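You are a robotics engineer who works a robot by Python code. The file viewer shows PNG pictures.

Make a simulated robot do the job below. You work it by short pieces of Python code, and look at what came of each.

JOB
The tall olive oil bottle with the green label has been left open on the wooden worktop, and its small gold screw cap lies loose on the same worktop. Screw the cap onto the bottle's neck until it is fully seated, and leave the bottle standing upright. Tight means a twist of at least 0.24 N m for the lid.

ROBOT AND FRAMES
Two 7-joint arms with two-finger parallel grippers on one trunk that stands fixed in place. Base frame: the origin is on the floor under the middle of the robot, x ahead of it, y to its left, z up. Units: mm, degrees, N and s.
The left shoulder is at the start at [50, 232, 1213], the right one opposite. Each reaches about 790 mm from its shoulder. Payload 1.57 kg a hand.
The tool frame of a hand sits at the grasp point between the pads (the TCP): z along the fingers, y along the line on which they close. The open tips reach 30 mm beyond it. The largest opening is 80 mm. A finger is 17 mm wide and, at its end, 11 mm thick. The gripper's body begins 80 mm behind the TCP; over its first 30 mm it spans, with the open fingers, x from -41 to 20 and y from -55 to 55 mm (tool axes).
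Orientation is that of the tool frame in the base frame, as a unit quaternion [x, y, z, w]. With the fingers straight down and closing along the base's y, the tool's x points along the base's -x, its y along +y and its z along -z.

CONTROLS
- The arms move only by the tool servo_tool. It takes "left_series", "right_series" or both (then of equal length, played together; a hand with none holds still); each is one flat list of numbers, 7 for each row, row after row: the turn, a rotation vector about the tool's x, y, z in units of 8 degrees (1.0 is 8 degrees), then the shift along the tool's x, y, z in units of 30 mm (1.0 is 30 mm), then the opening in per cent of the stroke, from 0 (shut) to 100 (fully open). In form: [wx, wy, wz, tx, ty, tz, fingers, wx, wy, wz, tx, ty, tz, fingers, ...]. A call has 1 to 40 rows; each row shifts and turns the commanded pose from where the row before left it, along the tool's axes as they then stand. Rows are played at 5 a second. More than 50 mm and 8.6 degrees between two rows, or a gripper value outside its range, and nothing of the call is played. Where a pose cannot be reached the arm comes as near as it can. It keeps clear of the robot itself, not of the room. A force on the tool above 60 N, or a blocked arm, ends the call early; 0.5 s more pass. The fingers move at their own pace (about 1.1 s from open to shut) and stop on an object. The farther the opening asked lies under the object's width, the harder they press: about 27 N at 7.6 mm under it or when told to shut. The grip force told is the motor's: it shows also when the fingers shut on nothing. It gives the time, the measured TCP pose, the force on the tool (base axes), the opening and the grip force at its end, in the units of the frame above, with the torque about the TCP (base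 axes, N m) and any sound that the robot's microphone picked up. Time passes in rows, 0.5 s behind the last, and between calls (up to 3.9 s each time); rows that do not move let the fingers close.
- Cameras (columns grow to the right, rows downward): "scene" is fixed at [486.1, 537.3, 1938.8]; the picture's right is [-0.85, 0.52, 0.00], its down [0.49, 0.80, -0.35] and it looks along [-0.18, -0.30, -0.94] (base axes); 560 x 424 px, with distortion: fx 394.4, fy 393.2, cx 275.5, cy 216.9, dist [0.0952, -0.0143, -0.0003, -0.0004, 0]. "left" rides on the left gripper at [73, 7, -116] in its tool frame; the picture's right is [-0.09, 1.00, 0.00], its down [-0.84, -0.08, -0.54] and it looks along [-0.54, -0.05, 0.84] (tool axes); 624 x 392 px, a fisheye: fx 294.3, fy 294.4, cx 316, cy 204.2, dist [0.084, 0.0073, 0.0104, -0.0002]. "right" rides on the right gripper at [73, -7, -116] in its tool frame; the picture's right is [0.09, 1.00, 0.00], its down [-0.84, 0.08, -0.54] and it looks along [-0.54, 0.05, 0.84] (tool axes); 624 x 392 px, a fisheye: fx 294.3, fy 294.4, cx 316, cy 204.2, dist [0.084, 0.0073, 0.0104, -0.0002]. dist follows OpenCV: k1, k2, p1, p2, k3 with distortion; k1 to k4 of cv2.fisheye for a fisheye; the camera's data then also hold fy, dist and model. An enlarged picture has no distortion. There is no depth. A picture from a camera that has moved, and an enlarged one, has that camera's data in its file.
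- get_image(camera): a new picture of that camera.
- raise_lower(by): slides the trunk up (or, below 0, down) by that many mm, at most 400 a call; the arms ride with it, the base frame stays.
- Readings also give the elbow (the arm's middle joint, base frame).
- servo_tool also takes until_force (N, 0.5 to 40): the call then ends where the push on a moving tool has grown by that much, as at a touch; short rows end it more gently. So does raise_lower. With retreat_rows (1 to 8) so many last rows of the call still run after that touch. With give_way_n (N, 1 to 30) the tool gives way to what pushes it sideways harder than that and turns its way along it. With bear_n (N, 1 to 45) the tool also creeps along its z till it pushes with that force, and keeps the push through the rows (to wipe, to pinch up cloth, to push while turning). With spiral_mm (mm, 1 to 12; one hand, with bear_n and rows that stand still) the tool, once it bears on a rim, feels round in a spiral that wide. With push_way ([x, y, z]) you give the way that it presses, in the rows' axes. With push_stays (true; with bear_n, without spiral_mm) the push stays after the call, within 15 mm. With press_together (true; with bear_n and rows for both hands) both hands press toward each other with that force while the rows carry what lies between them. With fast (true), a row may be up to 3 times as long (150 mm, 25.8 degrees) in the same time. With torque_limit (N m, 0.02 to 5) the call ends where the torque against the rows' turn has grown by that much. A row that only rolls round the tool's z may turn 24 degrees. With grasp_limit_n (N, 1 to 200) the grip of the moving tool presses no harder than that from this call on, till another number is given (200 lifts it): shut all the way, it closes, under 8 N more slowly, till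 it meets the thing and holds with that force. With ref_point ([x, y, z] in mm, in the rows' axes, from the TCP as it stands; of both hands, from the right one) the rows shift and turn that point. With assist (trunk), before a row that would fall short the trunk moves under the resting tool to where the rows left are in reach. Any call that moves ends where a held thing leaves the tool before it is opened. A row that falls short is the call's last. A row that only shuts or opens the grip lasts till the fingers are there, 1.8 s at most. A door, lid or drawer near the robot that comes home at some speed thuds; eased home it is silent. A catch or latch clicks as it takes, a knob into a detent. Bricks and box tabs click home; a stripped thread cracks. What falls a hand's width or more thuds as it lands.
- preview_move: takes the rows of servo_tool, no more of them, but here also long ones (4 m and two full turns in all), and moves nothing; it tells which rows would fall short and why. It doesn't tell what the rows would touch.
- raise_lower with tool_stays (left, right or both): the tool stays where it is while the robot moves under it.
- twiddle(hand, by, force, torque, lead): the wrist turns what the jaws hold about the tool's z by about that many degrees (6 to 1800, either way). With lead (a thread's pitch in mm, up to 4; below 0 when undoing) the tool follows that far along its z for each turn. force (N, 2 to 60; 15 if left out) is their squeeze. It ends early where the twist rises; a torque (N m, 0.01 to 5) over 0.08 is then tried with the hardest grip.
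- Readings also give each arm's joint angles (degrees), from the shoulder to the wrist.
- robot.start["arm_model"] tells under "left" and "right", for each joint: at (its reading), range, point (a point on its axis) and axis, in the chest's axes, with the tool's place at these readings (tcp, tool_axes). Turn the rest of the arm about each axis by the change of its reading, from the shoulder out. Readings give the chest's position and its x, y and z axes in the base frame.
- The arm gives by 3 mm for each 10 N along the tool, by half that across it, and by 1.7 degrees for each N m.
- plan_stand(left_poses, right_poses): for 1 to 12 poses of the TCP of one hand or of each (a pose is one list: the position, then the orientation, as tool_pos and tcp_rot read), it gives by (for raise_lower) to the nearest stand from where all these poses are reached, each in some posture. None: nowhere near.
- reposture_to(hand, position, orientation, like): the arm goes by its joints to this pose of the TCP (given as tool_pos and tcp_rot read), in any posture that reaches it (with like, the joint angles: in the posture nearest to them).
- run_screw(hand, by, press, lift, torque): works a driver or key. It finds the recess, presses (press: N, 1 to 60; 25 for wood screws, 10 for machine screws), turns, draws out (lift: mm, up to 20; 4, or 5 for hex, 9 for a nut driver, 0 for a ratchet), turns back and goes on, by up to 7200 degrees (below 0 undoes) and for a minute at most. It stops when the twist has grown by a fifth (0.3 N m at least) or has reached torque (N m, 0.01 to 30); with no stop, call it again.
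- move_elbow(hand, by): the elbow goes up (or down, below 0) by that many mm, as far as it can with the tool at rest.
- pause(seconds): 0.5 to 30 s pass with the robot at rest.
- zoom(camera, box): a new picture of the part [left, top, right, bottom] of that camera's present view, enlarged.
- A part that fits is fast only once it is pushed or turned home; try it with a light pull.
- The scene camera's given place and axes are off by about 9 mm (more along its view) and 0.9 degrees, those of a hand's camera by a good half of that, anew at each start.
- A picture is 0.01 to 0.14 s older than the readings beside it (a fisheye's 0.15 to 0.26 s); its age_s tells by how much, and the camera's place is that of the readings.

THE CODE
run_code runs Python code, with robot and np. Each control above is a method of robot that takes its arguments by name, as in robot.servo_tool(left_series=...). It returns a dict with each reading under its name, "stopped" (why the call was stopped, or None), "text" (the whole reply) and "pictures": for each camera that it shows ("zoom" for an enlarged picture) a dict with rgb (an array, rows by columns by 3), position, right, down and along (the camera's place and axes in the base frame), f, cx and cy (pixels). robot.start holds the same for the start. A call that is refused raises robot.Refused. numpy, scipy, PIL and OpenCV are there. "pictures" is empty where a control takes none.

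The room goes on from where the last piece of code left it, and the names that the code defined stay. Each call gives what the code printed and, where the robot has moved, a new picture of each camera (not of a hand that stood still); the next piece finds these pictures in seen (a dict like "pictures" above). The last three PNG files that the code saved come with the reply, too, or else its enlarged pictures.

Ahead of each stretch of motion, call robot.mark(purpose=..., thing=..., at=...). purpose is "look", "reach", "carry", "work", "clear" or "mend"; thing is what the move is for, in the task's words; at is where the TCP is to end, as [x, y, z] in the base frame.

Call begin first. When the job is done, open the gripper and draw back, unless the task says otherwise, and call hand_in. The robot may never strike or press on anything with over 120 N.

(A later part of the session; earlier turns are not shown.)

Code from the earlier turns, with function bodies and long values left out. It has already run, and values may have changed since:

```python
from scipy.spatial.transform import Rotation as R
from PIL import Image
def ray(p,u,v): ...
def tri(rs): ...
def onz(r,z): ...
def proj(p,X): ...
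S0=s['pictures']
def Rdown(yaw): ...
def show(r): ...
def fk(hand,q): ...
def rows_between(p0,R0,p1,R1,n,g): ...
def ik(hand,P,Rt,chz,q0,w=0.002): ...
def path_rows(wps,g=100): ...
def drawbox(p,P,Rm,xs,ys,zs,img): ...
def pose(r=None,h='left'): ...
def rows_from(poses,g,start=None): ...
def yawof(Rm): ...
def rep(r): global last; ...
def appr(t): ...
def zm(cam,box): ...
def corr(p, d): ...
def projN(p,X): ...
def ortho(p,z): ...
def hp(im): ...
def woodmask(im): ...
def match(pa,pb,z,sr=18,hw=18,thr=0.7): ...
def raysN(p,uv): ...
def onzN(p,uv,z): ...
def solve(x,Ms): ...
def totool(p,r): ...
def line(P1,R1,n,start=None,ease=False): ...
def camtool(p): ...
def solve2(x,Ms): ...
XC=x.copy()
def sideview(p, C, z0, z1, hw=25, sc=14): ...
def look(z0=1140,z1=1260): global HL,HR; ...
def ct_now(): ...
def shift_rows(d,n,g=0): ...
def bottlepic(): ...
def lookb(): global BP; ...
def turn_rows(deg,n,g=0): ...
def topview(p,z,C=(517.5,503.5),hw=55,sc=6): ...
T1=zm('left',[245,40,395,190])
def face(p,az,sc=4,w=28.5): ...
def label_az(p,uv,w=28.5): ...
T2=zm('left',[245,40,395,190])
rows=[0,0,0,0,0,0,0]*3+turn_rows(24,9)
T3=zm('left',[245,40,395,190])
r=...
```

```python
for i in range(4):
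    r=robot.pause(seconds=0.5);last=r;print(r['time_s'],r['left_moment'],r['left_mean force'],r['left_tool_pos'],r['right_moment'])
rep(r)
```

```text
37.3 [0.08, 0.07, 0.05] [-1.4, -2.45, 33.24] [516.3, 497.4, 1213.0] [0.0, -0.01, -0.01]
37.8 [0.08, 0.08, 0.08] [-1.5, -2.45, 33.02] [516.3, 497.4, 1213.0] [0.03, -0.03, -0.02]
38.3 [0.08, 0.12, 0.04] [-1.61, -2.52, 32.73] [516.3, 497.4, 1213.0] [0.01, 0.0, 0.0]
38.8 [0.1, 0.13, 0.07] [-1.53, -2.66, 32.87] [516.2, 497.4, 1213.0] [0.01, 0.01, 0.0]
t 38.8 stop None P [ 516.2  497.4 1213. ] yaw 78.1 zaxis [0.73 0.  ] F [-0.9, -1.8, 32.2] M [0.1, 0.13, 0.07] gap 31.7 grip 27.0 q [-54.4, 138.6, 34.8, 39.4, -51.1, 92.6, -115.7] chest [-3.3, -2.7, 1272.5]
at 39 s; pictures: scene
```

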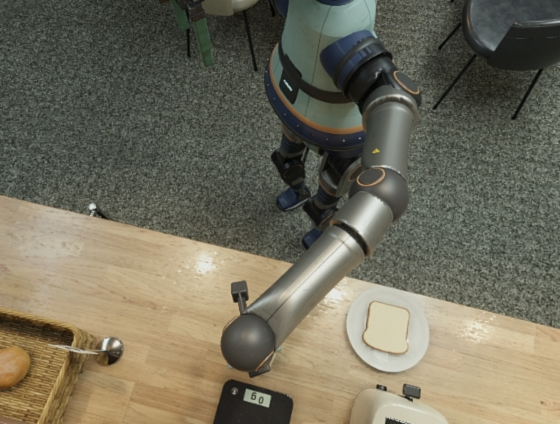

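```python
def Rside(az,pitch,camup=False):
    a,p=np.radians(az),np.radians(pitch)
    z=np.array([np.cos(a)*np.cos(p),np.sin(a)*np.cos(p),-np.sin(p)]);y=np.array([-np.sin(a),np.cos(a),0])*(-1 if camup else 1)
    return R.from_matrix(np.c_[np.cross(y,z),y,z])
pr,Rr0=pose(h='right')
for Bx in ([451,400],[445,388]):
  for camup in (False,True):
    for pitch in (25,35):
        Rg=Rside(57,pitch,camup);dh=np.array([np.cos(np.radians(57)),np.sin(np.radians(57)),0])
        G=np.array([Bx[0],Bx[1],1095.])-4*dh;Pre=G-Rg.apply([0,0,85])
        n=int(np.ceil(np.degrees((Rr0.inv()*Rg).magnitude())/8))
        W_=line(Pre,Rg,max(n,11),start=(pr,Rr0))+line(G,Rg,3,start=(Pre,Rg))
        q=last['right_joint angles']
        for P_,R_ in W_: q,e,el=ik('right',P_,R_,1272,q)
        print(Bx,camup,pitch,n,q,round(e,1),el,robot.preview_move(right_series=rows_from(W_,100,start=(pr,Rr0)))['text'])
sc=corr(S0['scene'],XC[12:18])
print('stand',onz(ray(sc,112,350),910),'edge',onz(ray(sc,200,242),910),onz(ray(sc,300,266),910),'scale',onz(ray(sc,226,380),925),onz(ray(sc,293,397),925))
```

```text
[451, 400] False 25 11 [  71.76  -23.    -90.     60.76 -155.03   29.24 -126.66] 47.0 [ 300.06  -98.63 1189.61] right hand would fall short: row 12, 13, 14 (row 12: joint 2 at its end (1 is at the shoulder); short by 10.0 mm and 0.0 degrees; no clear posture reaches the last pose from here; with assist the robot looks for a place from which the rows are in reach)
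[451, 400] False 35 10 [  76.34  -23.    -90.     60.77 -138.43   33.93 -136.43] 58.3 [ 305.83  -98.63 1209.83] right hand would fall short: row 10, 12, 13, 14 (row 10: the arm would meet the robot's body; short by 20.0 mm and 3.0 degrees; no clear posture reaches the last pose from here; with assist the robot looks for a place from which the rows are in reach)
[451, 400] True 25 17 [  71.77  -23.    -89.98   60.76   24.97  -29.27 -126.66] 47.0 [ 300.07  -98.63 1189.65] right hand would fall short: row 14, 19, 20 (row 14: the arm would meet the robot's body; short by 9.0 mm and 3.0 degrees; no clear posture reaches the last pose from here; with assist the robot looks for a place from which the rows are in reach)
[451, 400] True 35 17 [  76.35  -23.    -90.     60.77 -138.42   33.92   43.58] 58.3 [ 305.85  -98.63 1209.9 ] right hand would fall short: row 14, 18, 19, 20 (row 14: the arm would meet the robot's body; short by 12.0 mm and 4.0 degrees; no clear posture reaches the last pose from here; with assist the robot looks for a place from which the rows are in reach)
[445, 388] False 25 11 [  71.78  -23.    -90.     61.94 -155.52   31.41 -125.96] 35.4 [ 300.09  -98.63 1189.72] right hand would fall short: row 13, 14 (row 13: joint 2 at its end (1 is at the shoulder); short by 23.0 mm and 0.0 degrees; no clear posture reaches the last pose from here; with assist the robot looks for a place from which the rows are in reach)
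[445, 388] False 35 10 [  76.65  -23.    -90.     61.82 -138.64   35.96 -135.61] 47.1 [ 306.17  -98.63 1211.22] right hand would fall short: row 11, 13, 14 (row 11: the arm would meet the robot's body; short by 39.0 mm and 7.0 degrees; no clear posture reaches the last pose from here; with assist the robot looks for a place from which the rows are in reach)
[445, 388] True 25 17 [  71.79  -23.    -89.98   61.93   24.47  -31.44 -125.96] 35.4 [ 300.1   -98.63 1189.75] right hand would fall short: row 19, 20 (row 19: joint 2 at its end (1 is at the shoulder); short by 23.0 mm and 0.0 degrees; no clear posture reaches the last pose from here; with assist the robot looks for a place from which the rows are in reach)
[445, 388] True 35 17 [  76.66  -23.    -90.01   61.81 -138.63   35.95   44.4 ] 47.1 [ 306.19  -98.63 1211.3 ] right hand would fall short: row 14, 18, 19, 20 (row 14: the arm would meet the robot's body; short by 6.0 mm and 2.0 degrees; no clear posture reaches the last pose from here; with assist the robot looks for a place from which the rows are in reach)
stand [826.09 300.   910.  ] edge [519.46 162.36 910.  ] [319.79 359.57 910.  ] scale [618.15 505.2  925.  ] [500.6  616.69 925.  ]
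at 39 s; pictures: scene
```

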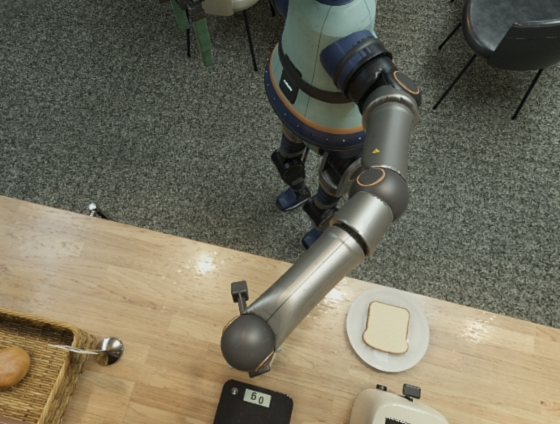

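```python
for Bx in ([480,350],[490,325],[505,305],[520,280]):
  for az in (60,72):
    for pitch in (20,30):
        Rg=Rside(az,pitch,False);dh=np.array([np.cos(np.radians(az)),np.sin(np.radians(az)),0])
        G=np.array([Bx[0],Bx[1],1095.])-6*dh;Pre=G-Rg.apply([0,0,80])
        n=int(np.ceil(np.degrees((Rr0.inv()*Rg).magnitude())/8))
        W_=line(Pre,Rg,max(n,11),start=(pr,Rr0))+line(G,Rg,3,start=(Pre,Rg))
        q=last['right_joint angles']
        for P_,R_ in W_: q,e,el=ik('right',P_,R_,1272,q)
        print(Bx,az,pitch,n,q.round(),round(e,1),robot.preview_move(right_series=rows_from(W_,100,start=(pr,Rr0)))['text'][:190])
```

```text
[480, 350] 60 20 12 [  78.  -23.  -98.   55. -155.   22. -118.] 0.0 every row is in reach
[480, 350] 60 30 11 [  77.  -23.  -90.   55. -133.   31. -144.] 10.0 right hand would fall short: row 14 (row 14: joint 2 at its end (1 is at the shoulder); short by 15.0 mm and 0.0 degrees; no clear posture reaches the last pose from here; it does with the t
[480, 350] 72 20 13 [  85.  -23. -108.   49.  -91.    4. -172.] 1.8 right hand would fall short: row 16 (row 16: joint 2 at its end (1 is at the shoulder); short by 9.0 mm and 0.0 degrees; another posture of the arm reaches the last pose; with assist the rob
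[480, 350] 72 30 12 [  83.  -23.  -97.   50. -100.   21. -172.] 9.9 right hand would fall short: row 14, 15 (row 14: joint 7 at its end (1 is at the shoulder); short by 5.0 mm and 0.0 degrees; no clear posture reaches the last pose from here; it does with th
[490, 325] 60 20 12 [  85.  -19. -106.   61. -160.   20. -101.] 0.0 every row is in reach
[490, 325] 60 30 11 [  93.  -23. -111.   56. -121.   20. -127.] 0.0 every row is in reach
[490, 325] 72 20 13 [  86.  -18. -110.   55.  -90.    3. -172.] 1.1 every row is in reach
[490, 325] 72 30 12 [  88.  -20. -105.   53.  -90.   17. -172.] 7.3 right hand would fall short: row 14, 15 (row 14: joint 7 at its end (1 is at the shoulder); short by 6.0 mm and 0.0 degrees; another posture of the arm reaches the last pose; with assist the
[505, 305] 60 20 12 [  85.  -15. -107.   63. -161.   18. -101.] 0.0 every row is in reach
[505, 305] 60 30 11 [  95.  -20. -114.   59. -119.   17. -127.] 0.0 every row is in reach
[505, 305] 72 20 13 [  87.  -15. -110.   57.  -90.    2. -172.] 4.5 every row is in reach
[505, 305] 72 30 12 [  89.  -16. -106.   56.  -90.   16. -172.] 10.4 right hand would fall short: row 14, 15 (row 14: joint 7 at its end (1 is at the shoulder); short by 27.0 mm and 0.0 degrees; another posture of the arm reaches the last pose; with assist th
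[520, 280] 60 20 12 [  85.  -11. -105.   65. -159.   16. -105.] 0.0 every row is in reach
[520, 280] 60 30 11 [  95.  -15. -113.   62. -118.   16. -130.] 0.0 every row is in reach
[520, 280] 72 20 13 [  88.  -11. -111.   61.  -90.    1. -172.] 7.8 every row is in reach
[520, 280] 72 30 12 [  90.  -12. -107.   60.  -90.   15. -172.] 13.4 right hand would fall short: row 12, 13, 14, 15 (row 12: joint 7 at its end (1 is at the shoulder); short by 4.0 mm and 1.0 degrees; another posture of the arm reaches the last pose; with as
at 39 s; pictures: scene
```

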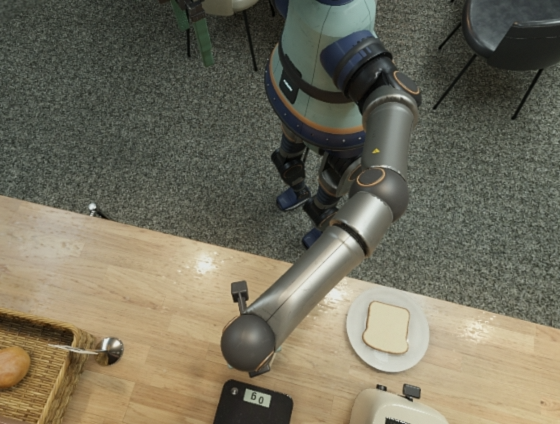

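```python
robot.mark(purpose='carry',thing='olive oil bottle',at=[500,315,1227])
r=robot.servo_tool(left_series=shift_rows([0,0,36],6));rep(r)
lookb()
```

```text
t 41.4 stop None P [ 518.9  501.2 1230.2] yaw 77.9 zaxis [-0.11 -0.23] F [-0.3, 0.6, -7.8] M [-0.01, 0.02, -0.05] gap 31.7 grip 26.9 q [-54.6, 140.9, 34.7, 34.0, -50.2, 96.7, -118.2] chest [0.2, 1.3, 1272.3]
az 74.0216210651699 L 79.4446121580132 right dir 0.9613656416691251 -0.2752745956642411
az 64.19152279819612 L 548.1413960243485 right dir 0.900254366894762 -0.4353643013464831
camtool [ 517.92  503.2  1230.89] [ -0.1   -0.23 -57.3 ]
at 42 s; pictures: scene, right, left, sv.png, bp.png
```

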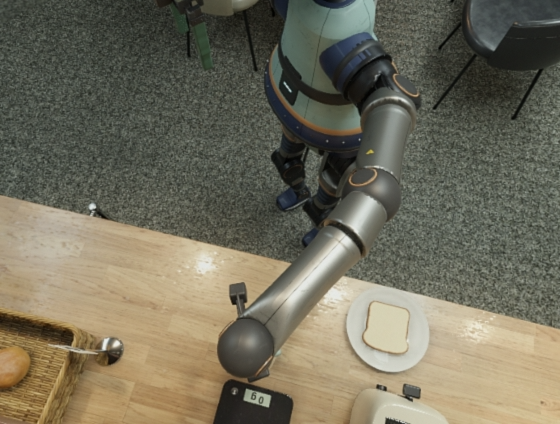

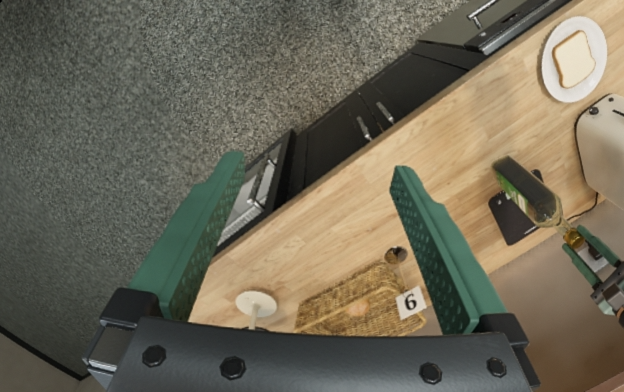

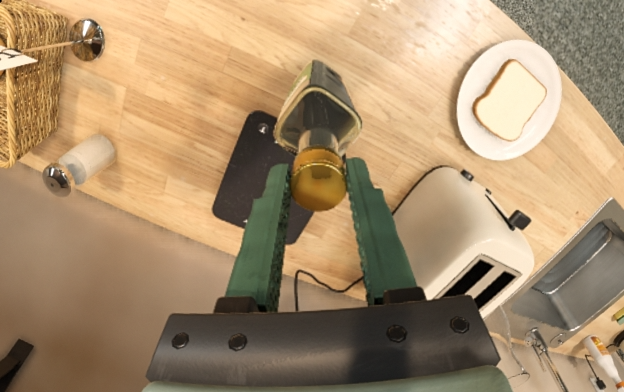

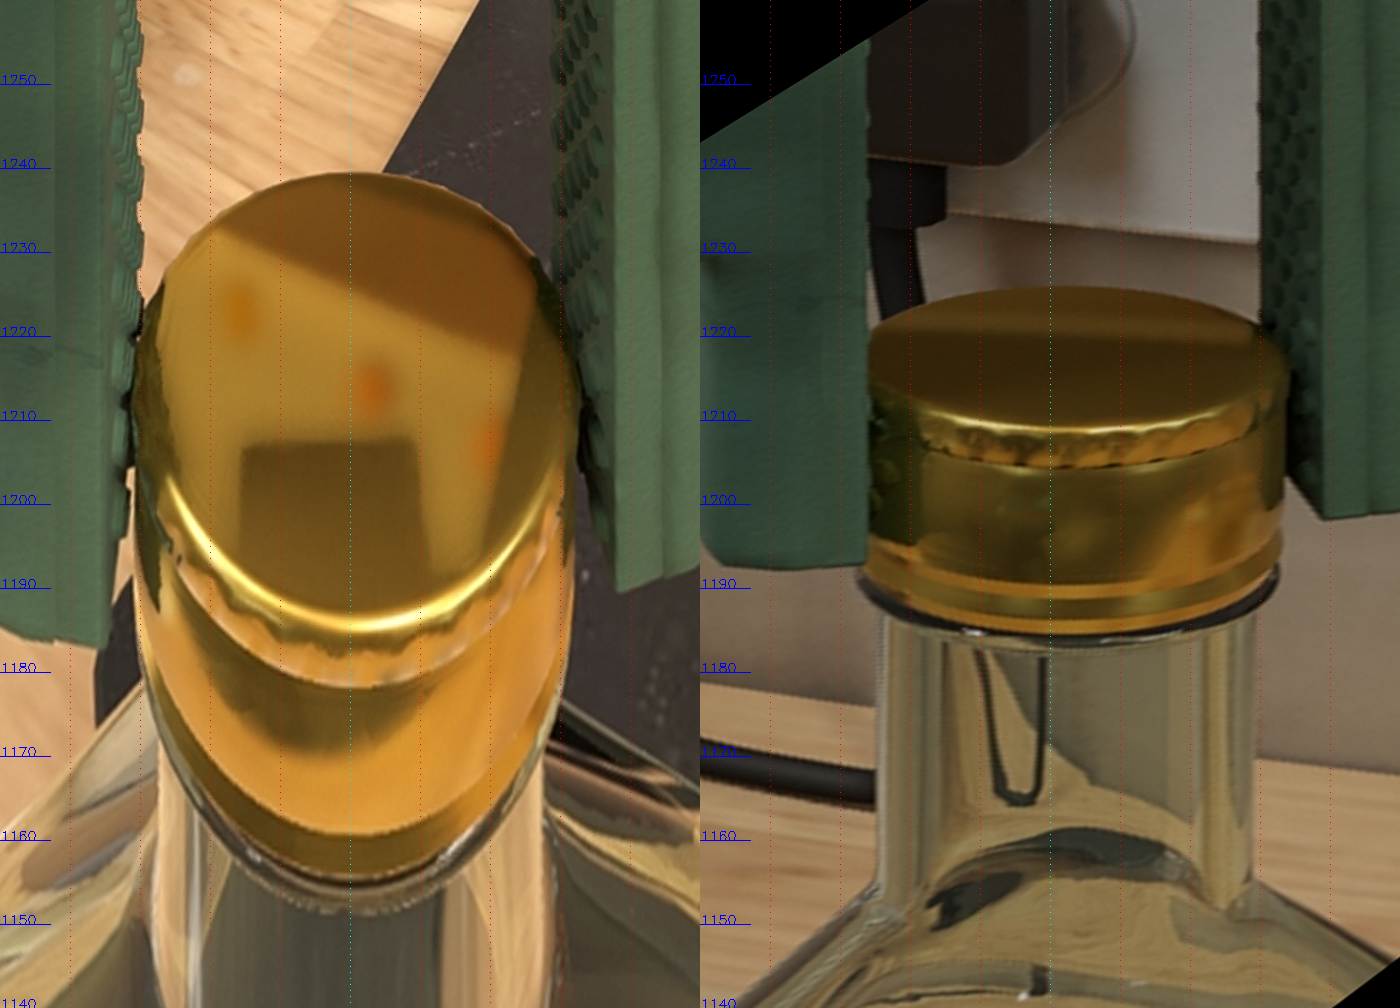

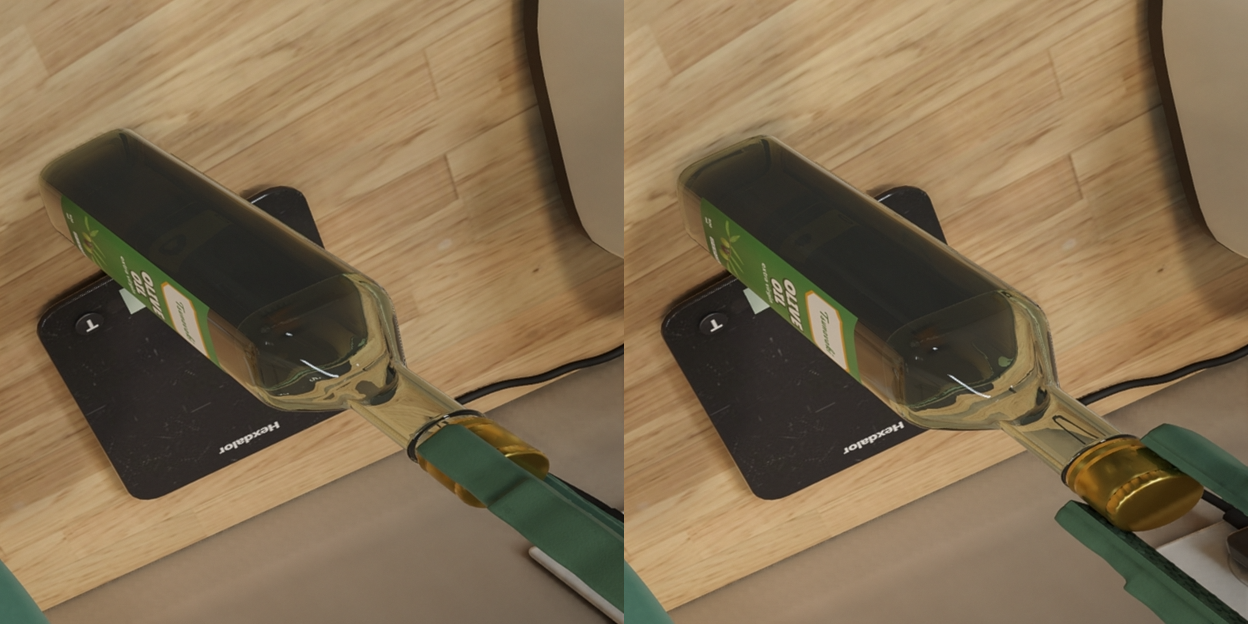

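```python
def sline(P1,R1,n,start,k=1.0):
    P0,R0_=start;rv=(R0_.inv()*R1).as_rotvec();out=[]
    for i in range(n):
        t=(i+1)/n;t=(1-k)*t+k*(3*t*t-2*t**3)
        out.append((P0+(np.array(P1,float)-P0)*t,R0_*R.from_rotvec(rv*t)))
    return out
def rep2(r):
    rep(r);P,Rm=pose(r,'right');z=Rm.apply([0,0,1])
    print('  R',P,'az',round(np.degrees(np.arctan2(z[1],z[0])),1),'pitch',round(np.degrees(np.arcsin(-z[2])),1),'roll',round(57.3*Rm.apply([0,1,0])[2],1),'F',r['right_force'],'M',r['right_moment'],'gap',r['right_finger_gap'],'grip',r['right_grip_force'],'q',r['right_joint angles'])
Bx=np.array([500,315.]);az=57;Rg=Rside(az,22);dh=np.array([np.cos(np.radians(az)),np.sin(np.radians(az)),0])
G=np.array([Bx[0],Bx[1],1085.])-4*dh;Pre=G-Rg.apply([0,0,85])
n=16
LW=sline([Bx[0],Bx[1],1226],Rdown(99),14,pose());LW+=[LW[-1]]*2
RW=sline(Pre,Rg,n,pose(h='right'),k=0.7)
lp=np.array([[0,0,z] for z in range(-210,301,30)]+[[79,7,-123],[40,0,-150]]);rpn=np.array([[0,y,z] for z in range(-210,31,30) for y in(-45,0,45)]+[[79,-7,-123]])
print([int(np.min(np.linalg.norm((a+A.apply(lp))[:,None]-(b+B.apply(rpn))[None],axis=2))) for (a,A),(b,B) in zip(LW,RW)])
lr=rows_from(LW,0);rr_=rows_from(RW,100,start=pose(h='right'))
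pv=robot.preview_move(left_series=lr+[0,0,0,0,0,0,0]*3,right_series=rr_+[0,0,0,0,0,1,100]*3)['text'];print(pv)
if pv.startswith('every row'):
    r=robot.servo_tool(left_series=lr,right_series=rr_);rep2(r);rM=r
    K1=zm('left',[215,0,425,210]);K2=zm('right',[200,40,440,320])
    Image.fromarray(topview(corr(K1,XC[:6]),1130,C=Bx,hw=60,sc=5)).save('tv.png');Image.fromarray(np.hstack([K1['rgb'],K2['rgb']])).save('k.png')
```

```text
[383, 365, 339, 309, 277, 244, 216, 194, 182, 164, 134, 109, 89, 73, 62, 54]
every row is in reach
t 45.9 stop None P [ 499.8  316.2 1224.7] yaw 98.9 zaxis [-0.25  0.06] F [0.2, 0.0, -7.9] M [0.01, -0.03, 0.0] gap 31.7 grip 27.0 q [-45.2, 140.9, 46.0, 74.6, -54.9, 89.0, -59.3] chest [0.3, 1.0, 1271.8]
  R [ 455.3  247.1 1118.4] az 57.1 pitch 21.6 roll 0.3 F [0.3, 0.5, -0.3] M [0.0, -0.01, -0.03] gap 80.0 grip 0.1 q [92.8, -4.6, -107.5, 89.2, -164.0, 34.0, -90.2]
at 46 s; pictures: scene, right, left, tv.png, k.png
```

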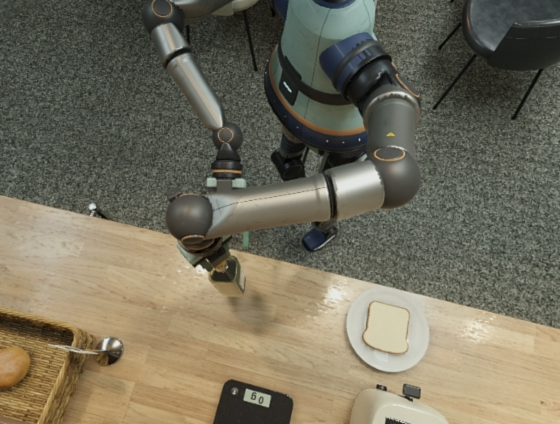

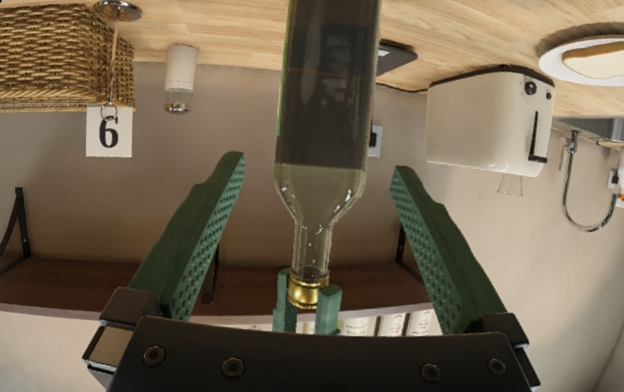

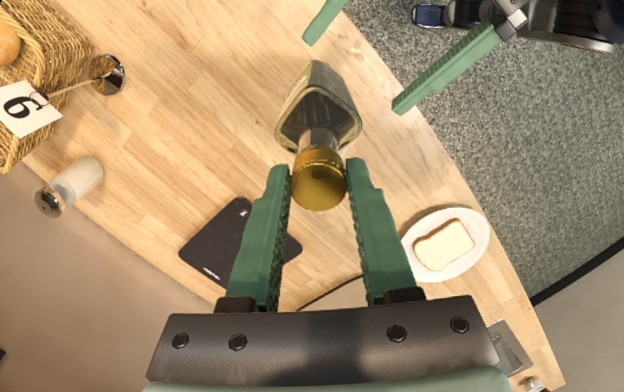

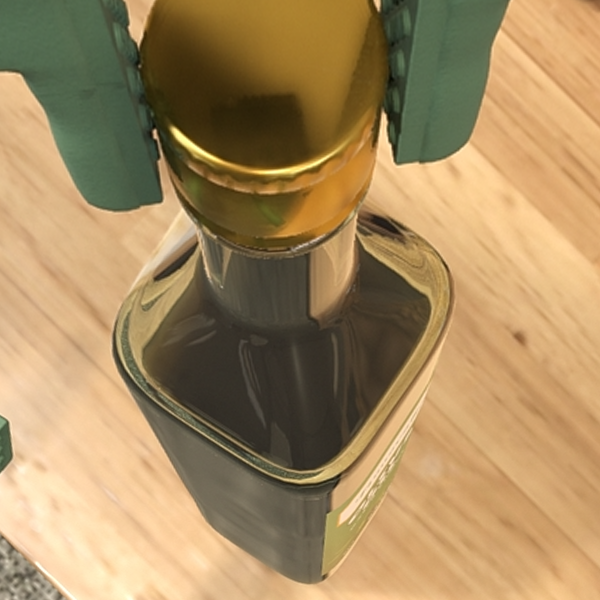

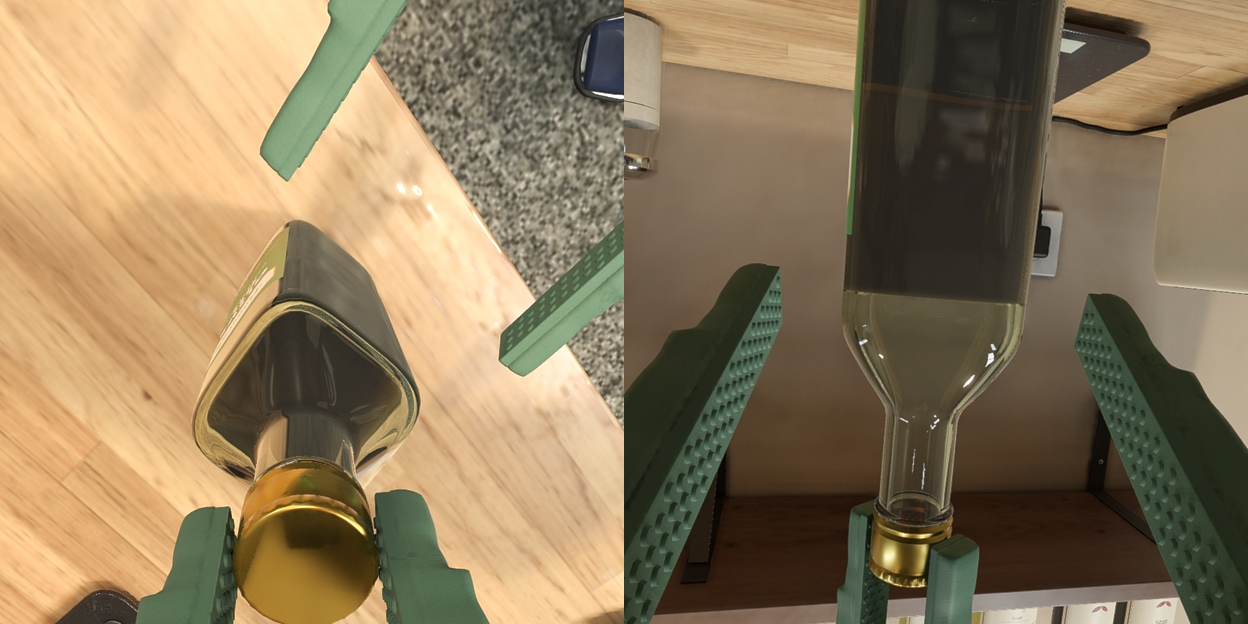

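```python
c=corr(K2,XC[6:12]);Pr,Rr=pose(h='right');ny=np.array([-dh[1],dh[0],0])
def onplane(r_,P,nrm):
    o,d=r_;return o+d*((P-o)@nrm)/(d@nrm)
Cb=np.array([499.8,316.2,0])
for a,b in(((221,291),(403,304)),((233,80),(434,95))):
    A=onplane(ray(c,*a),Cb-19*dh,dh);B=onplane(ray(c,*b),Cb-19*dh,dh);print('z',A[2],B[2],'lat',(A-Pr)@ny,(B-Pr)@ny)
tipP=Pr+Rr.apply([0,0,30])
for a in((779-624,266),(1089-624,294)):
    A=onplane(ray(c,*a),tipP,Rr.apply([0,0,1]));print('tip',Rr.inv().apply(A-Pr))
print('left tcp lateral',(Cb-Pr)@ny)
cl=corr(K1,XC[:6])
for a in((288,181),(500,361)): print((onz(ray(cl,*a),1115)-Pr)@ny,(onz(ray(cl,*a),1115)-Pr)@dh)
A=onz(ray(cl,325,308),1128);B=onz(ray(cl,405,372),1128);print('face dir',np.degrees(np.arctan2(*(B-A)[1::-1])))
A=onz(ray(cl,265,314),1128);B=onz(ray(cl,203,390),1128);print('face dir',np.degrees(np.arctan2(*(B-A)[1::-1])))
```

```text
z 1107.1448177561538 1106.2542739897117 lat -26.183263853685038 34.059451124428875
z 1042.7743156093293 1041.0514022419043 lat -26.47017575824614 35.881222697525736
tip [  8.03 -39.95  30.  ]
tip [ 8.32 42.08 30.  ]
left tcp lateral 0.31371704596699795
-39.86905186455644 29.941762700694934
41.62920372111354 29.88173214549328
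face dir 146.88643399447866
face dir 52.08666587182566
at 46 s; pictures: none, as the robot has not moved
```

```python
G=Cb+2.7*ny-4*dh+[0,0,1080]
robot.mark(purpose='reach',thing='olive oil bottle',at=[float(v) for v in G])
rr_=rows_from(line(G,Rg,5,start=pose(h='right'),ease=True),100,start=pose(h='right'))
pv=robot.preview_move(right_series=rr_)['text'];print(pv)
if pv.startswith('every row'):
    r=robot.servo_tool(right_series=rr_);rep2(r)
    if r['stopped'] is None and np.linalg.norm(pose(h='right')[0]-G)<3.5:
        r=robot.servo_tool(right_series=[0,0,0,0,0,0,0]);rep2(r)
    K1=zm('left',[215,0,425,210]);K2=zm('right',[170,20,470,330])
    Image.fromarray(np.hstack([K1['rgb'],K2['rgb']])).save('k.png')
```

```text
every row is in reach
t 47.3 stop None P [ 499.7  316.9 1225. ] yaw 98.9 zaxis [-0.16 -0.01] F [0.3, -0.3, -7.8] M [-0.02, -0.04, -0.03] gap 31.7 grip 27.2 q [-45.1, 141.0, 46.0, 74.6, -54.9, 89.0, -59.2] chest [0.4, 1.1, 1272.3]
  R [ 493.3  313.3 1079.3] az 56.8 pitch 22.2 roll -0.3 F [0.0, 0.0, -1.2] M [0.0, -0.02, -0.04] gap 80.0 grip 0.1 q [81.7, -19.0, -104.5, 59.7, -157.2, 23.2, -106.8]
t 48.6 stop None P [ 499.2  317.1 1225.1] yaw 98.9 zaxis [-0.42  0.21] F [-1.1, 1.0, -6.3] M [0.11, 0.14, -0.01] gap 31.7 grip 26.9 q [-45.2, 141.1, 46.0, 74.5, -54.9, 89.2, -59.3] chest [0.2, 1.0, 1272.3]
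  R [ 493.6  312.9 1079.3] az 56.8 pitch 22.3 roll -0.0 F [0.9, -0.9, -0.1] M [-0.01, 0.03, -0.01] gap 61.6 grip 27.2 q [81.8, -19.0, -104.6, 59.6, -157.0, 23.2, -106.7]
at 49 s; pictures: scene, right, k.png
```

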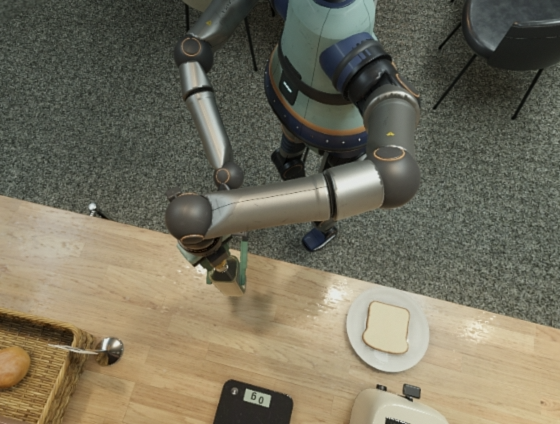

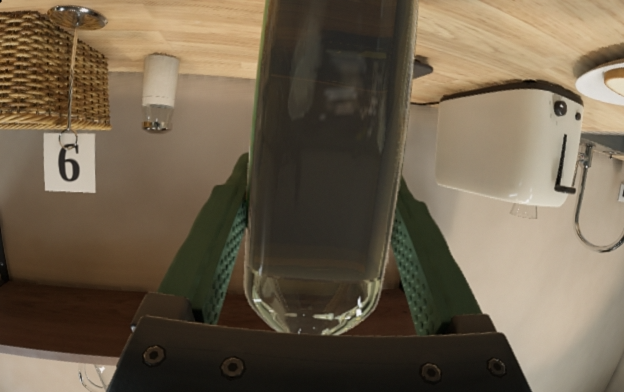

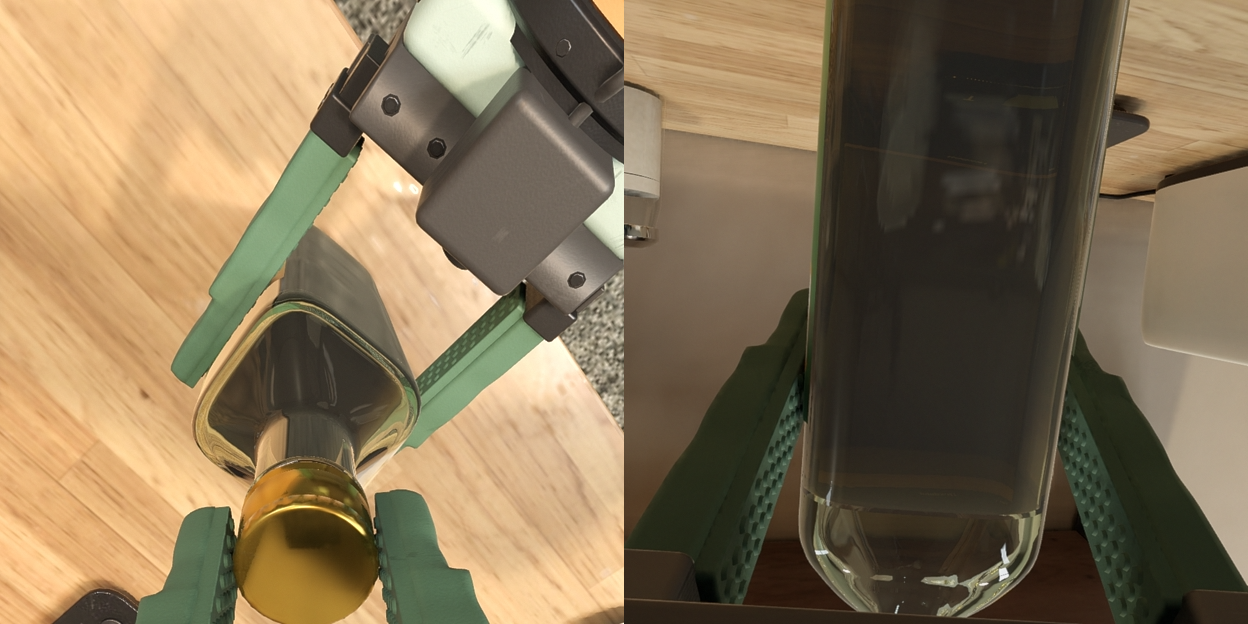

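```python
K1a=K1
robot.mark(purpose='work',thing='gold screw cap',at=[float(v) for v in pose()[0]])
r=robot.servo_tool(left_series=turn_rows(36,28),torque_limit=0.35);rep2(r);print(r['text'])
K1=zm('left',[215,0,425,210])
Image.fromarray(np.hstack([K1a['rgb'],K1['rgb']])).save('k.png')
```

```text
t 50.4 stop stopped in row 5 (left hand): the torque grew by the amount asked; the commanded pose is now the measured one P [ 498.8  314.2 1225.3] yaw 94.8 zaxis [-0.66  0.3 ] F [-0.8, 1.5, -7.7] M [0.1, 0.11, -0.06] gap 31.7 grip 26.8 q [-45.4, 141.2, 46.3, 74.3, -55.1, 89.6, -63.3] chest [0.3, 0.9, 1272.3]
  R [ 494.5  312.5 1079.3] az 56.3 pitch 21.9 roll -0.0 F [1.6, -1.2, -0.3] M [0.1, 0.06, 0.04] gap 61.6 grip 26.7 q [81.2, -18.9, -104.0, 59.8, -158.2, 23.9, -106.2]
time_s: 50.4
left_tool_pos: [498.8, 314.2, 1225.3]
left_tcp_rot: [0.736, -0.677, -0.006, 0.002]
left_force: [-0.8, 1.5, -7.7]
left_moment: [0.1, 0.11, -0.06]
left_finger_gap: 31.7
left_grip_force: 26.8
left_joint angles: [-45.4, 141.2, 46.3, 74.3, -55.1, 89.6, -63.3]
left_elbow: [231.2, 406.0, 1429.7]
right_tool_pos: [494.5, 312.5, 1079.3]
right_tcp_rot: [-0.391, 0.731, 0.264, 0.494]
right_force: [1.6, -1.2, -0.3]
right_moment: [0.1, 0.06, 0.04]
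right_finger_gap: 61.6
right_grip_force: 26.7
right_joint angles: [81.2, -18.9, -104.0, 59.8, -158.2, 23.9, -106.2]
right_elbow: [320.6, -117.2, 1226.5]
left joints allow a turn about the tool's z of: [110.0, -240.0]
trunk travel left (down, up): [-441.0, 1.0]
chest position: [0.3, 0.9, 1272.3]
chest axes: [[1.0, 0.0, -0.0007], [0.0, 1.0, -0.0004], [0.0007, 0.0004, 1.0]]
stopped in row 5 (left hand): the torque grew by the amount asked; the commanded pose is now the measured one
at 50 s; pictures: scene, left, k.png
```

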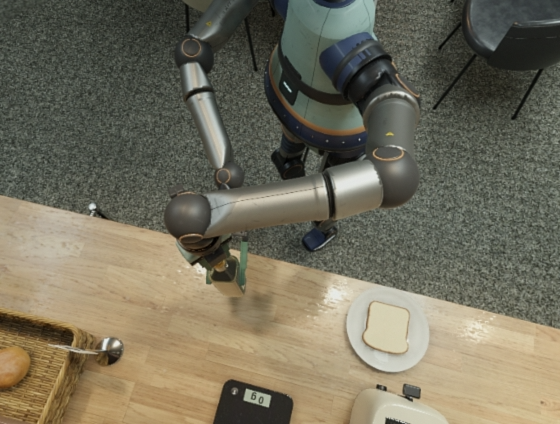

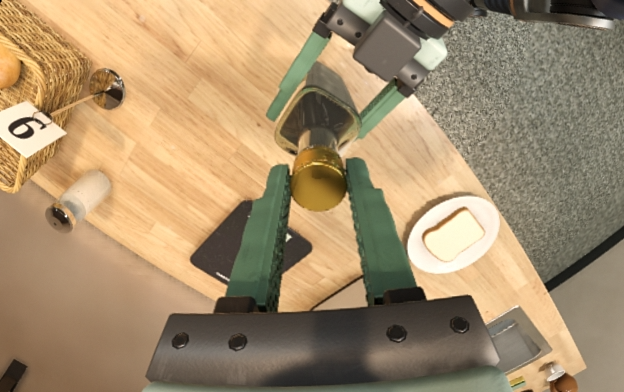

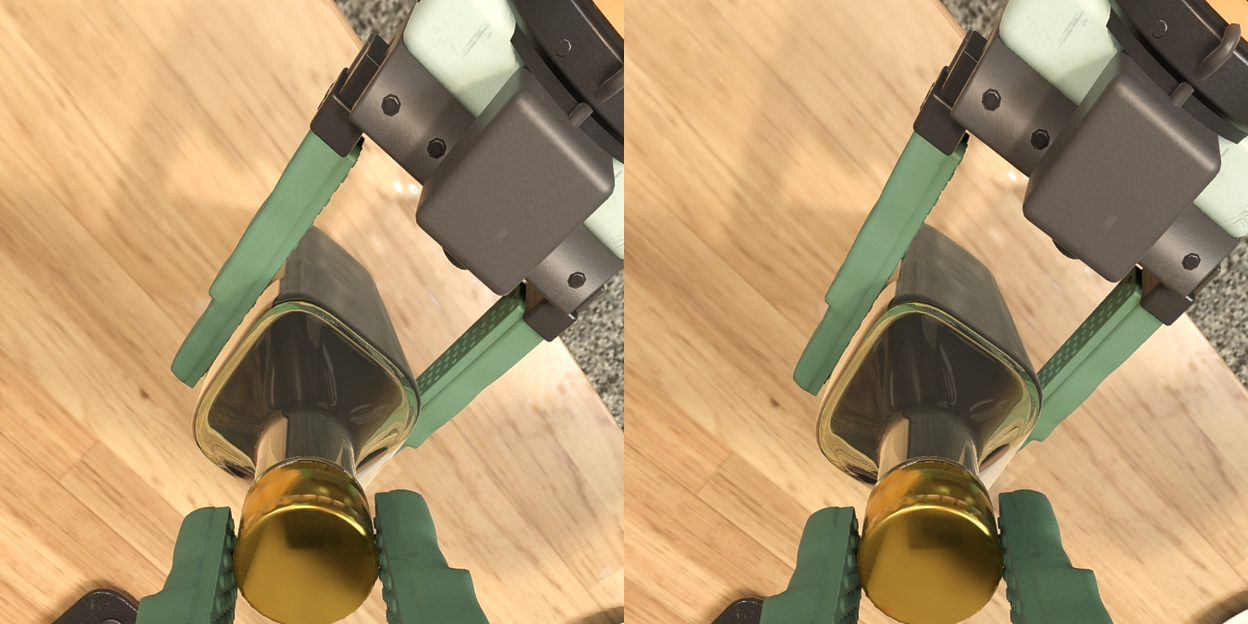

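```python
Pr,Rr=pose(h='right');Back=Pr-Rr.apply([0,0,100])
robot.mark(purpose='clear',thing='olive oil bottle',at=[float(v) for v in Back])
rr_=[0,0,0,0,0,0,100]+sum([[0,0,0,0,0,-d/30,100] for d in (15,30,35,20)],[])
pv=robot.preview_move(right_series=rr_)['text'];print(pv)
if pv.startswith('every row'):
    r=robot.servo_tool(right_series=rr_);rep2(r)
    rp=corr(robot.get_image(camera='right')['pictures']['right'],XC[6:12])
    u,v=proj(rp,pose()[0]+[0,0,-35]);L1=zm('right',[u-45,v-45,u+45,v+45])
```

```text
every row is in reach
t 52.4 stop None P [ 499.9  316.1 1225.4] yaw 94.9 zaxis [-0.41  0.06] F [0.3, 0.1, -8.4] M [0.04, -0.01, -0.02] gap 31.7 grip 27.3 q [-45.4, 141.0, 46.3, 74.4, -55.1, 89.5, -63.2] chest [0.3, 1.1, 1272.3]
  R [ 443.6  236.2 1116.4] az 56.3 pitch 21.9 roll -0.0 F [0.0, 0.1, 0.8] M [-0.01, -0.01, 0.0] gap 79.7 grip 0.1 q [85.1, -0.9, -99.9, 93.9, -162.5, 39.8, -102.0]
at 52 s; pictures: scene, right, 205_zoom.png
```

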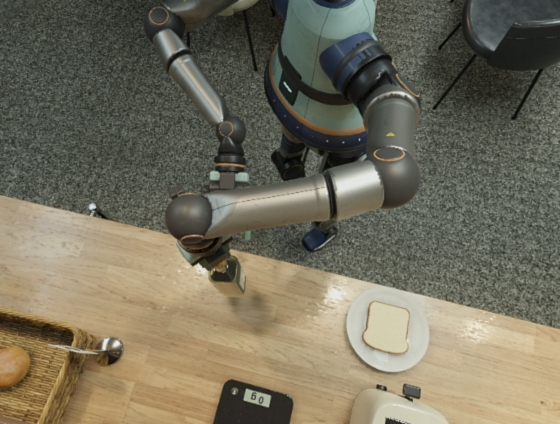

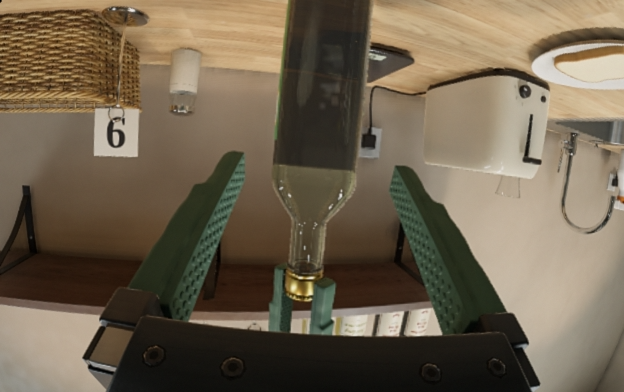

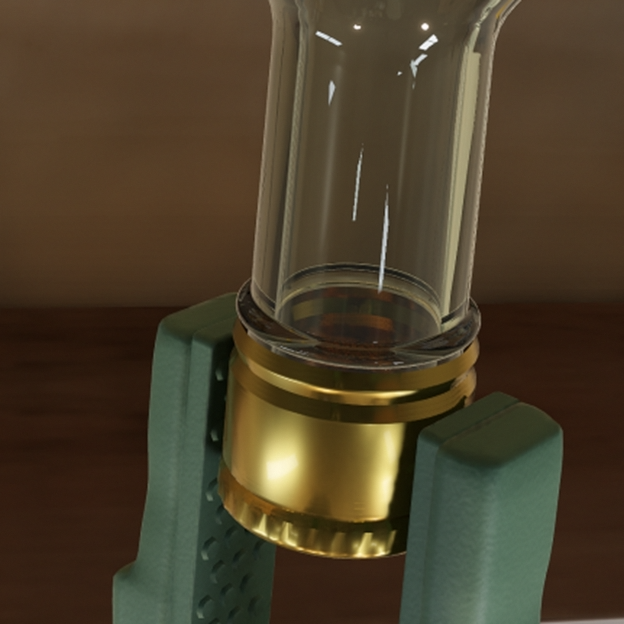

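```python
robot.mark(purpose='carry',thing='olive oil bottle',at=[516,501,1213])
LW=sline([516,501,1222],Rdown(78),13,pose())
lr=rows_from(LW,0);pv=robot.preview_move(left_series=lr)['text'];print(pv)
if pv.startswith('every row'):
    r=robot.servo_tool(left_series=lr);rep(r)
    if r['stopped'] is None:
        r=robot.servo_tool(left_series=shift_rows([0,0,-20],8),until_force=7);rep(r);print(r['text'])
    M1=zm('right',[220,40,430,280])
```

```text
every row is in reach
t 55.4 stop None P [ 515.5  500.7 1222.2] yaw 78.1 zaxis [-0.04  0.41] F [0.1, -0.3, -8.1] M [-0.04, 0.03, 0.02] gap 31.7 grip 26.9 q [-55.0, 137.0, 43.2, 39.4, -58.7, 96.5, -114.1] chest [0.2, 1.3, 1272.3]
t 57.3 stop stopped in row 7 (left hand): the force on the tool changed by as much as was asked; the commanded pose now lies on the row's line, as far along as the tool got P [ 515.   501.2 1213.2] yaw 78.1 zaxis [-0.04  0.41] F [-0.3, 0.6, -7.0] M [0.04, -0.02, 0.0] gap 31.7 grip 27.1 q [-55.2, 136.3, 42.7, 41.0, -58.7, 95.2, -113.5] chest [-0.1, 1.0, 1272.2]
time_s: 57.3
left_tool_pos: [515.0, 501.2, 1213.2]
left_tcp_rot: [-0.63, 0.777, 0.003, 0.002]
left_force: [-0.3, 0.6, -7.0]
left_moment: [0.04, -0.02, 0.0]
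left_finger_gap: 31.7
left_grip_force: 27.1
left_joint angles: [-55.2, 136.3, 42.7, 41.0, -58.7, 95.2, -113.5]
left_elbow: [242.7, 423.2, 1390.4]
right_tool_pos: [443.3, 235.9, 1116.8]
right_tcp_rot: [-0.391, 0.731, 0.263, 0.493]
right_force: [0.0, 0.3, -0.7]
right_moment: [-0.01, -0.04, 0.0]
right_finger_gap: 79.7
right_grip_force: 0.1
right_joint angles: [85.2, -0.9, -99.9, 94.0, -162.4, 39.8, -102.0]
right_elbow: [342.1, -204.1, 1246.5]
left joints allow a turn about the tool's z of: [60.0, -290.0]
trunk travel left (down, up): [-441.0, 1.0]
chest position: [-0.1, 1.0, 1272.2]
chest axes: [[1.0, 0.0, -0.0004], [0.0, 1.0, -0.0004], [0.0004, 0.0004, 1.0]]
stopped in row 7 (left hand): the force on the tool changed by as much as was asked; the commanded pose now lies on the row's line, as far along as the tool got
at 57 s; pictures: scene, left, 210_zoom.png
```

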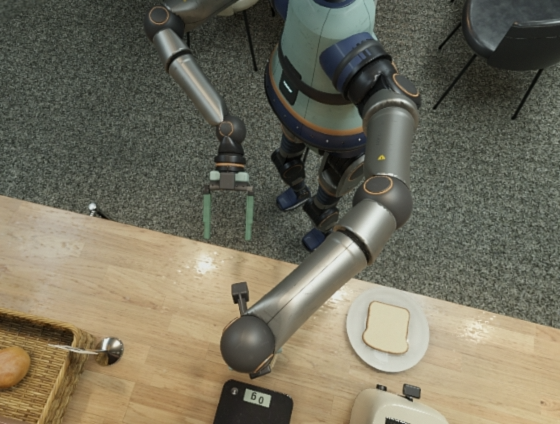

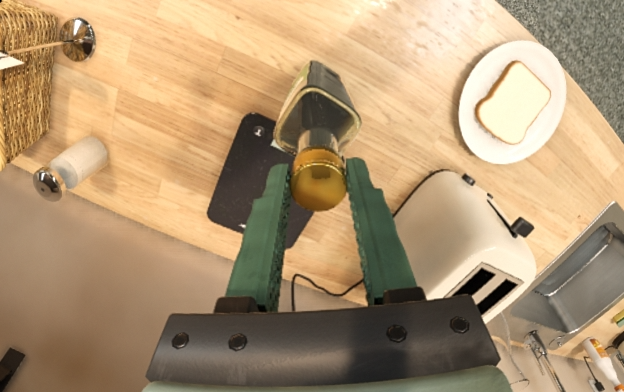

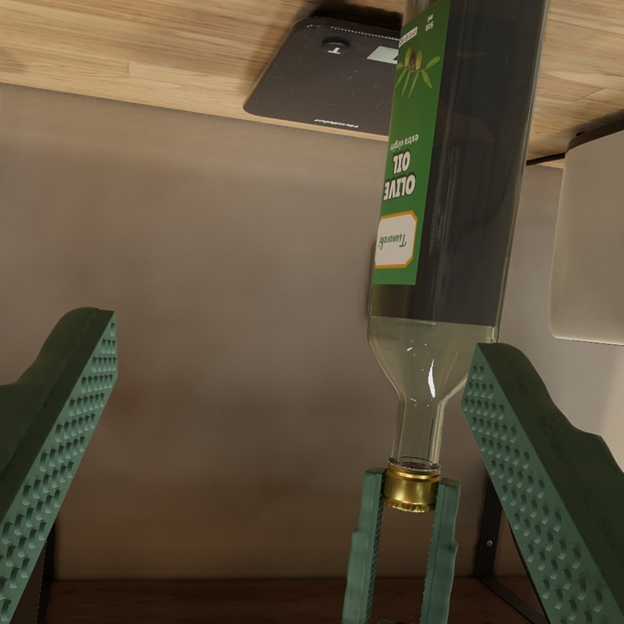

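```python
r=robot.servo_tool(left_series=shift_rows([0,0,-4],2));rep(r)
if r['left_force'][2]>-4.5:
    P=pose()[0]
    W_=[(P,Rdown(78))]+[(P+np.array(d),Rdown(78)) for d in ([-1,-3,12],[-6,-18,28],[-22,-45,48],[-45,-72,68],[-62,-90,82])]
    W_[0]=pose()
    lr=rows_from(W_,[75,100,100,100,100,100]);pv=robot.preview_move(left_series=lr)['text'];print(pv)
    if pv.startswith('every row'):
        robot.mark(purpose='clear',thing='gold screw cap',at=[float(v) for v in W_[-1][0]])
        r=robot.servo_tool(left_series=lr);rep2(r);print(r['text'][-200:])
        N1=zm('scene',[225,305,325,385]);N2=zm('right',[250,0,450,260])
        lp_=corr(robot.get_image(camera='left')['pictures']['left'],XC[:6]);u,v=proj(lp_,[516,503,1150]);N3=zm('left',[u-80,v-90,u+80,v+70])
```

```text
t 58.0 stop None P [ 514.7  500.2 1212.5] yaw 78.2 zaxis [0.05 0.48] F [-0.7, 1.0, 1.5] M [0.04, 0.04, 0.0] gap 31.7 grip 26.9 q [-55.1, 136.2, 42.6, 41.3, -58.7, 94.9, -113.3] chest [0.0, 0.2, 1274.3]
every row is in reach
t 61.6 stop None P [ 453.5  412.6 1290.8] yaw 77.7 zaxis [ 0.22 -0.27] F [0.5, 0.2, 0.3] M [0.0, -0.02, -0.02] gap 79.8 grip 0.1 q [-33.2, 131.9, 41.3, 70.1, -57.4, 100.8, -92.9] chest [0.2, 0.2, 1274.2]
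  R [ 444.2  235.5 1117.5] az 56.4 pitch 22.0 roll -0.0 F [-1.0, -0.5, 0.1] M [0.02, -0.04, 0.03] gap 79.7 grip 0.1 q [85.2, -0.9, -100.0, 94.0, -162.4, 39.8, -102.0]
joints allow a turn about the tool's z of: [80.0, -270.0]
trunk travel left (down, up): [-441.0, 2.0]
chest position: [0.2, 0.2, 1274.2]
chest axes: [[1.0, 0.0, 0.0], [0.0, 1.0, 0.0], [0.0, 0.0, 1.0]]
at 62 s; pictures: scene, left, 215_zoom.png, 216_zoom.png, 218_zoom.png
```

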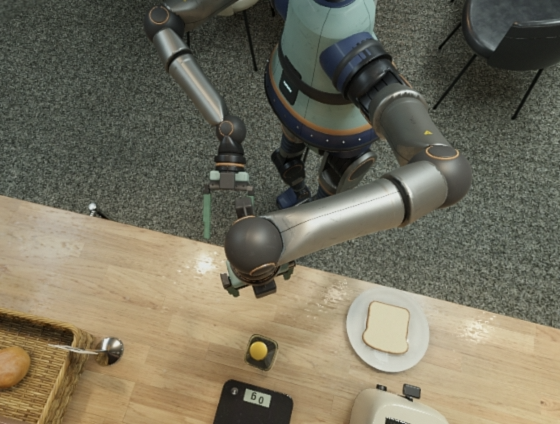

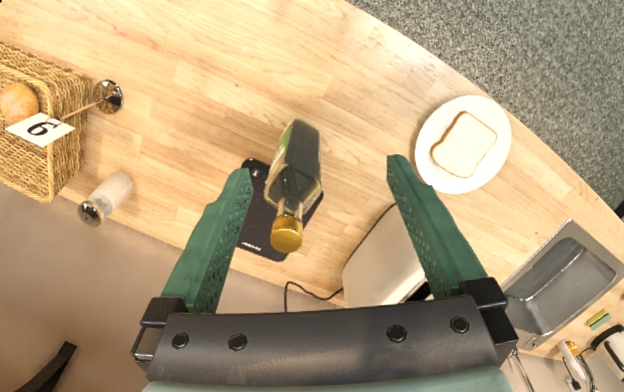

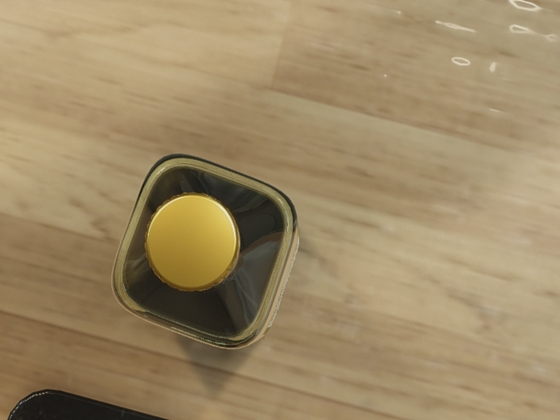

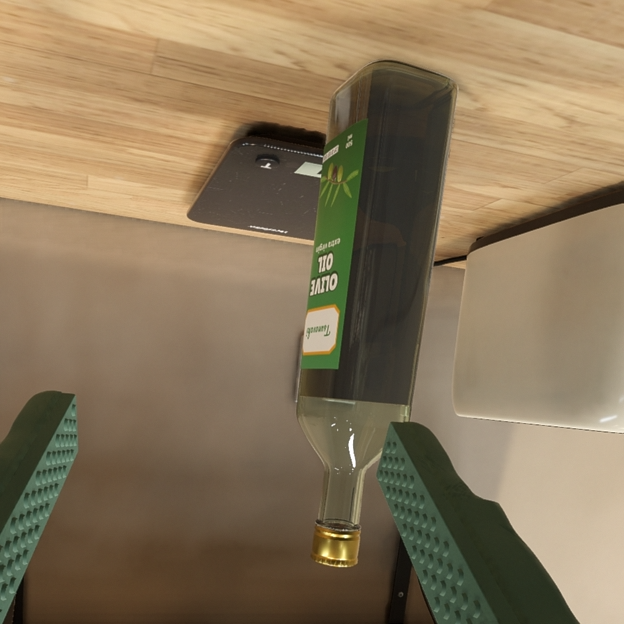

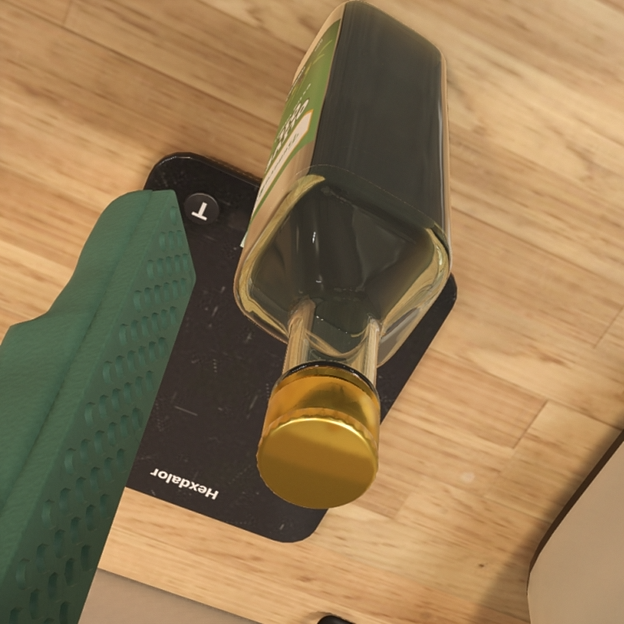

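Request:
hand_in()

```text
Handed in.
```

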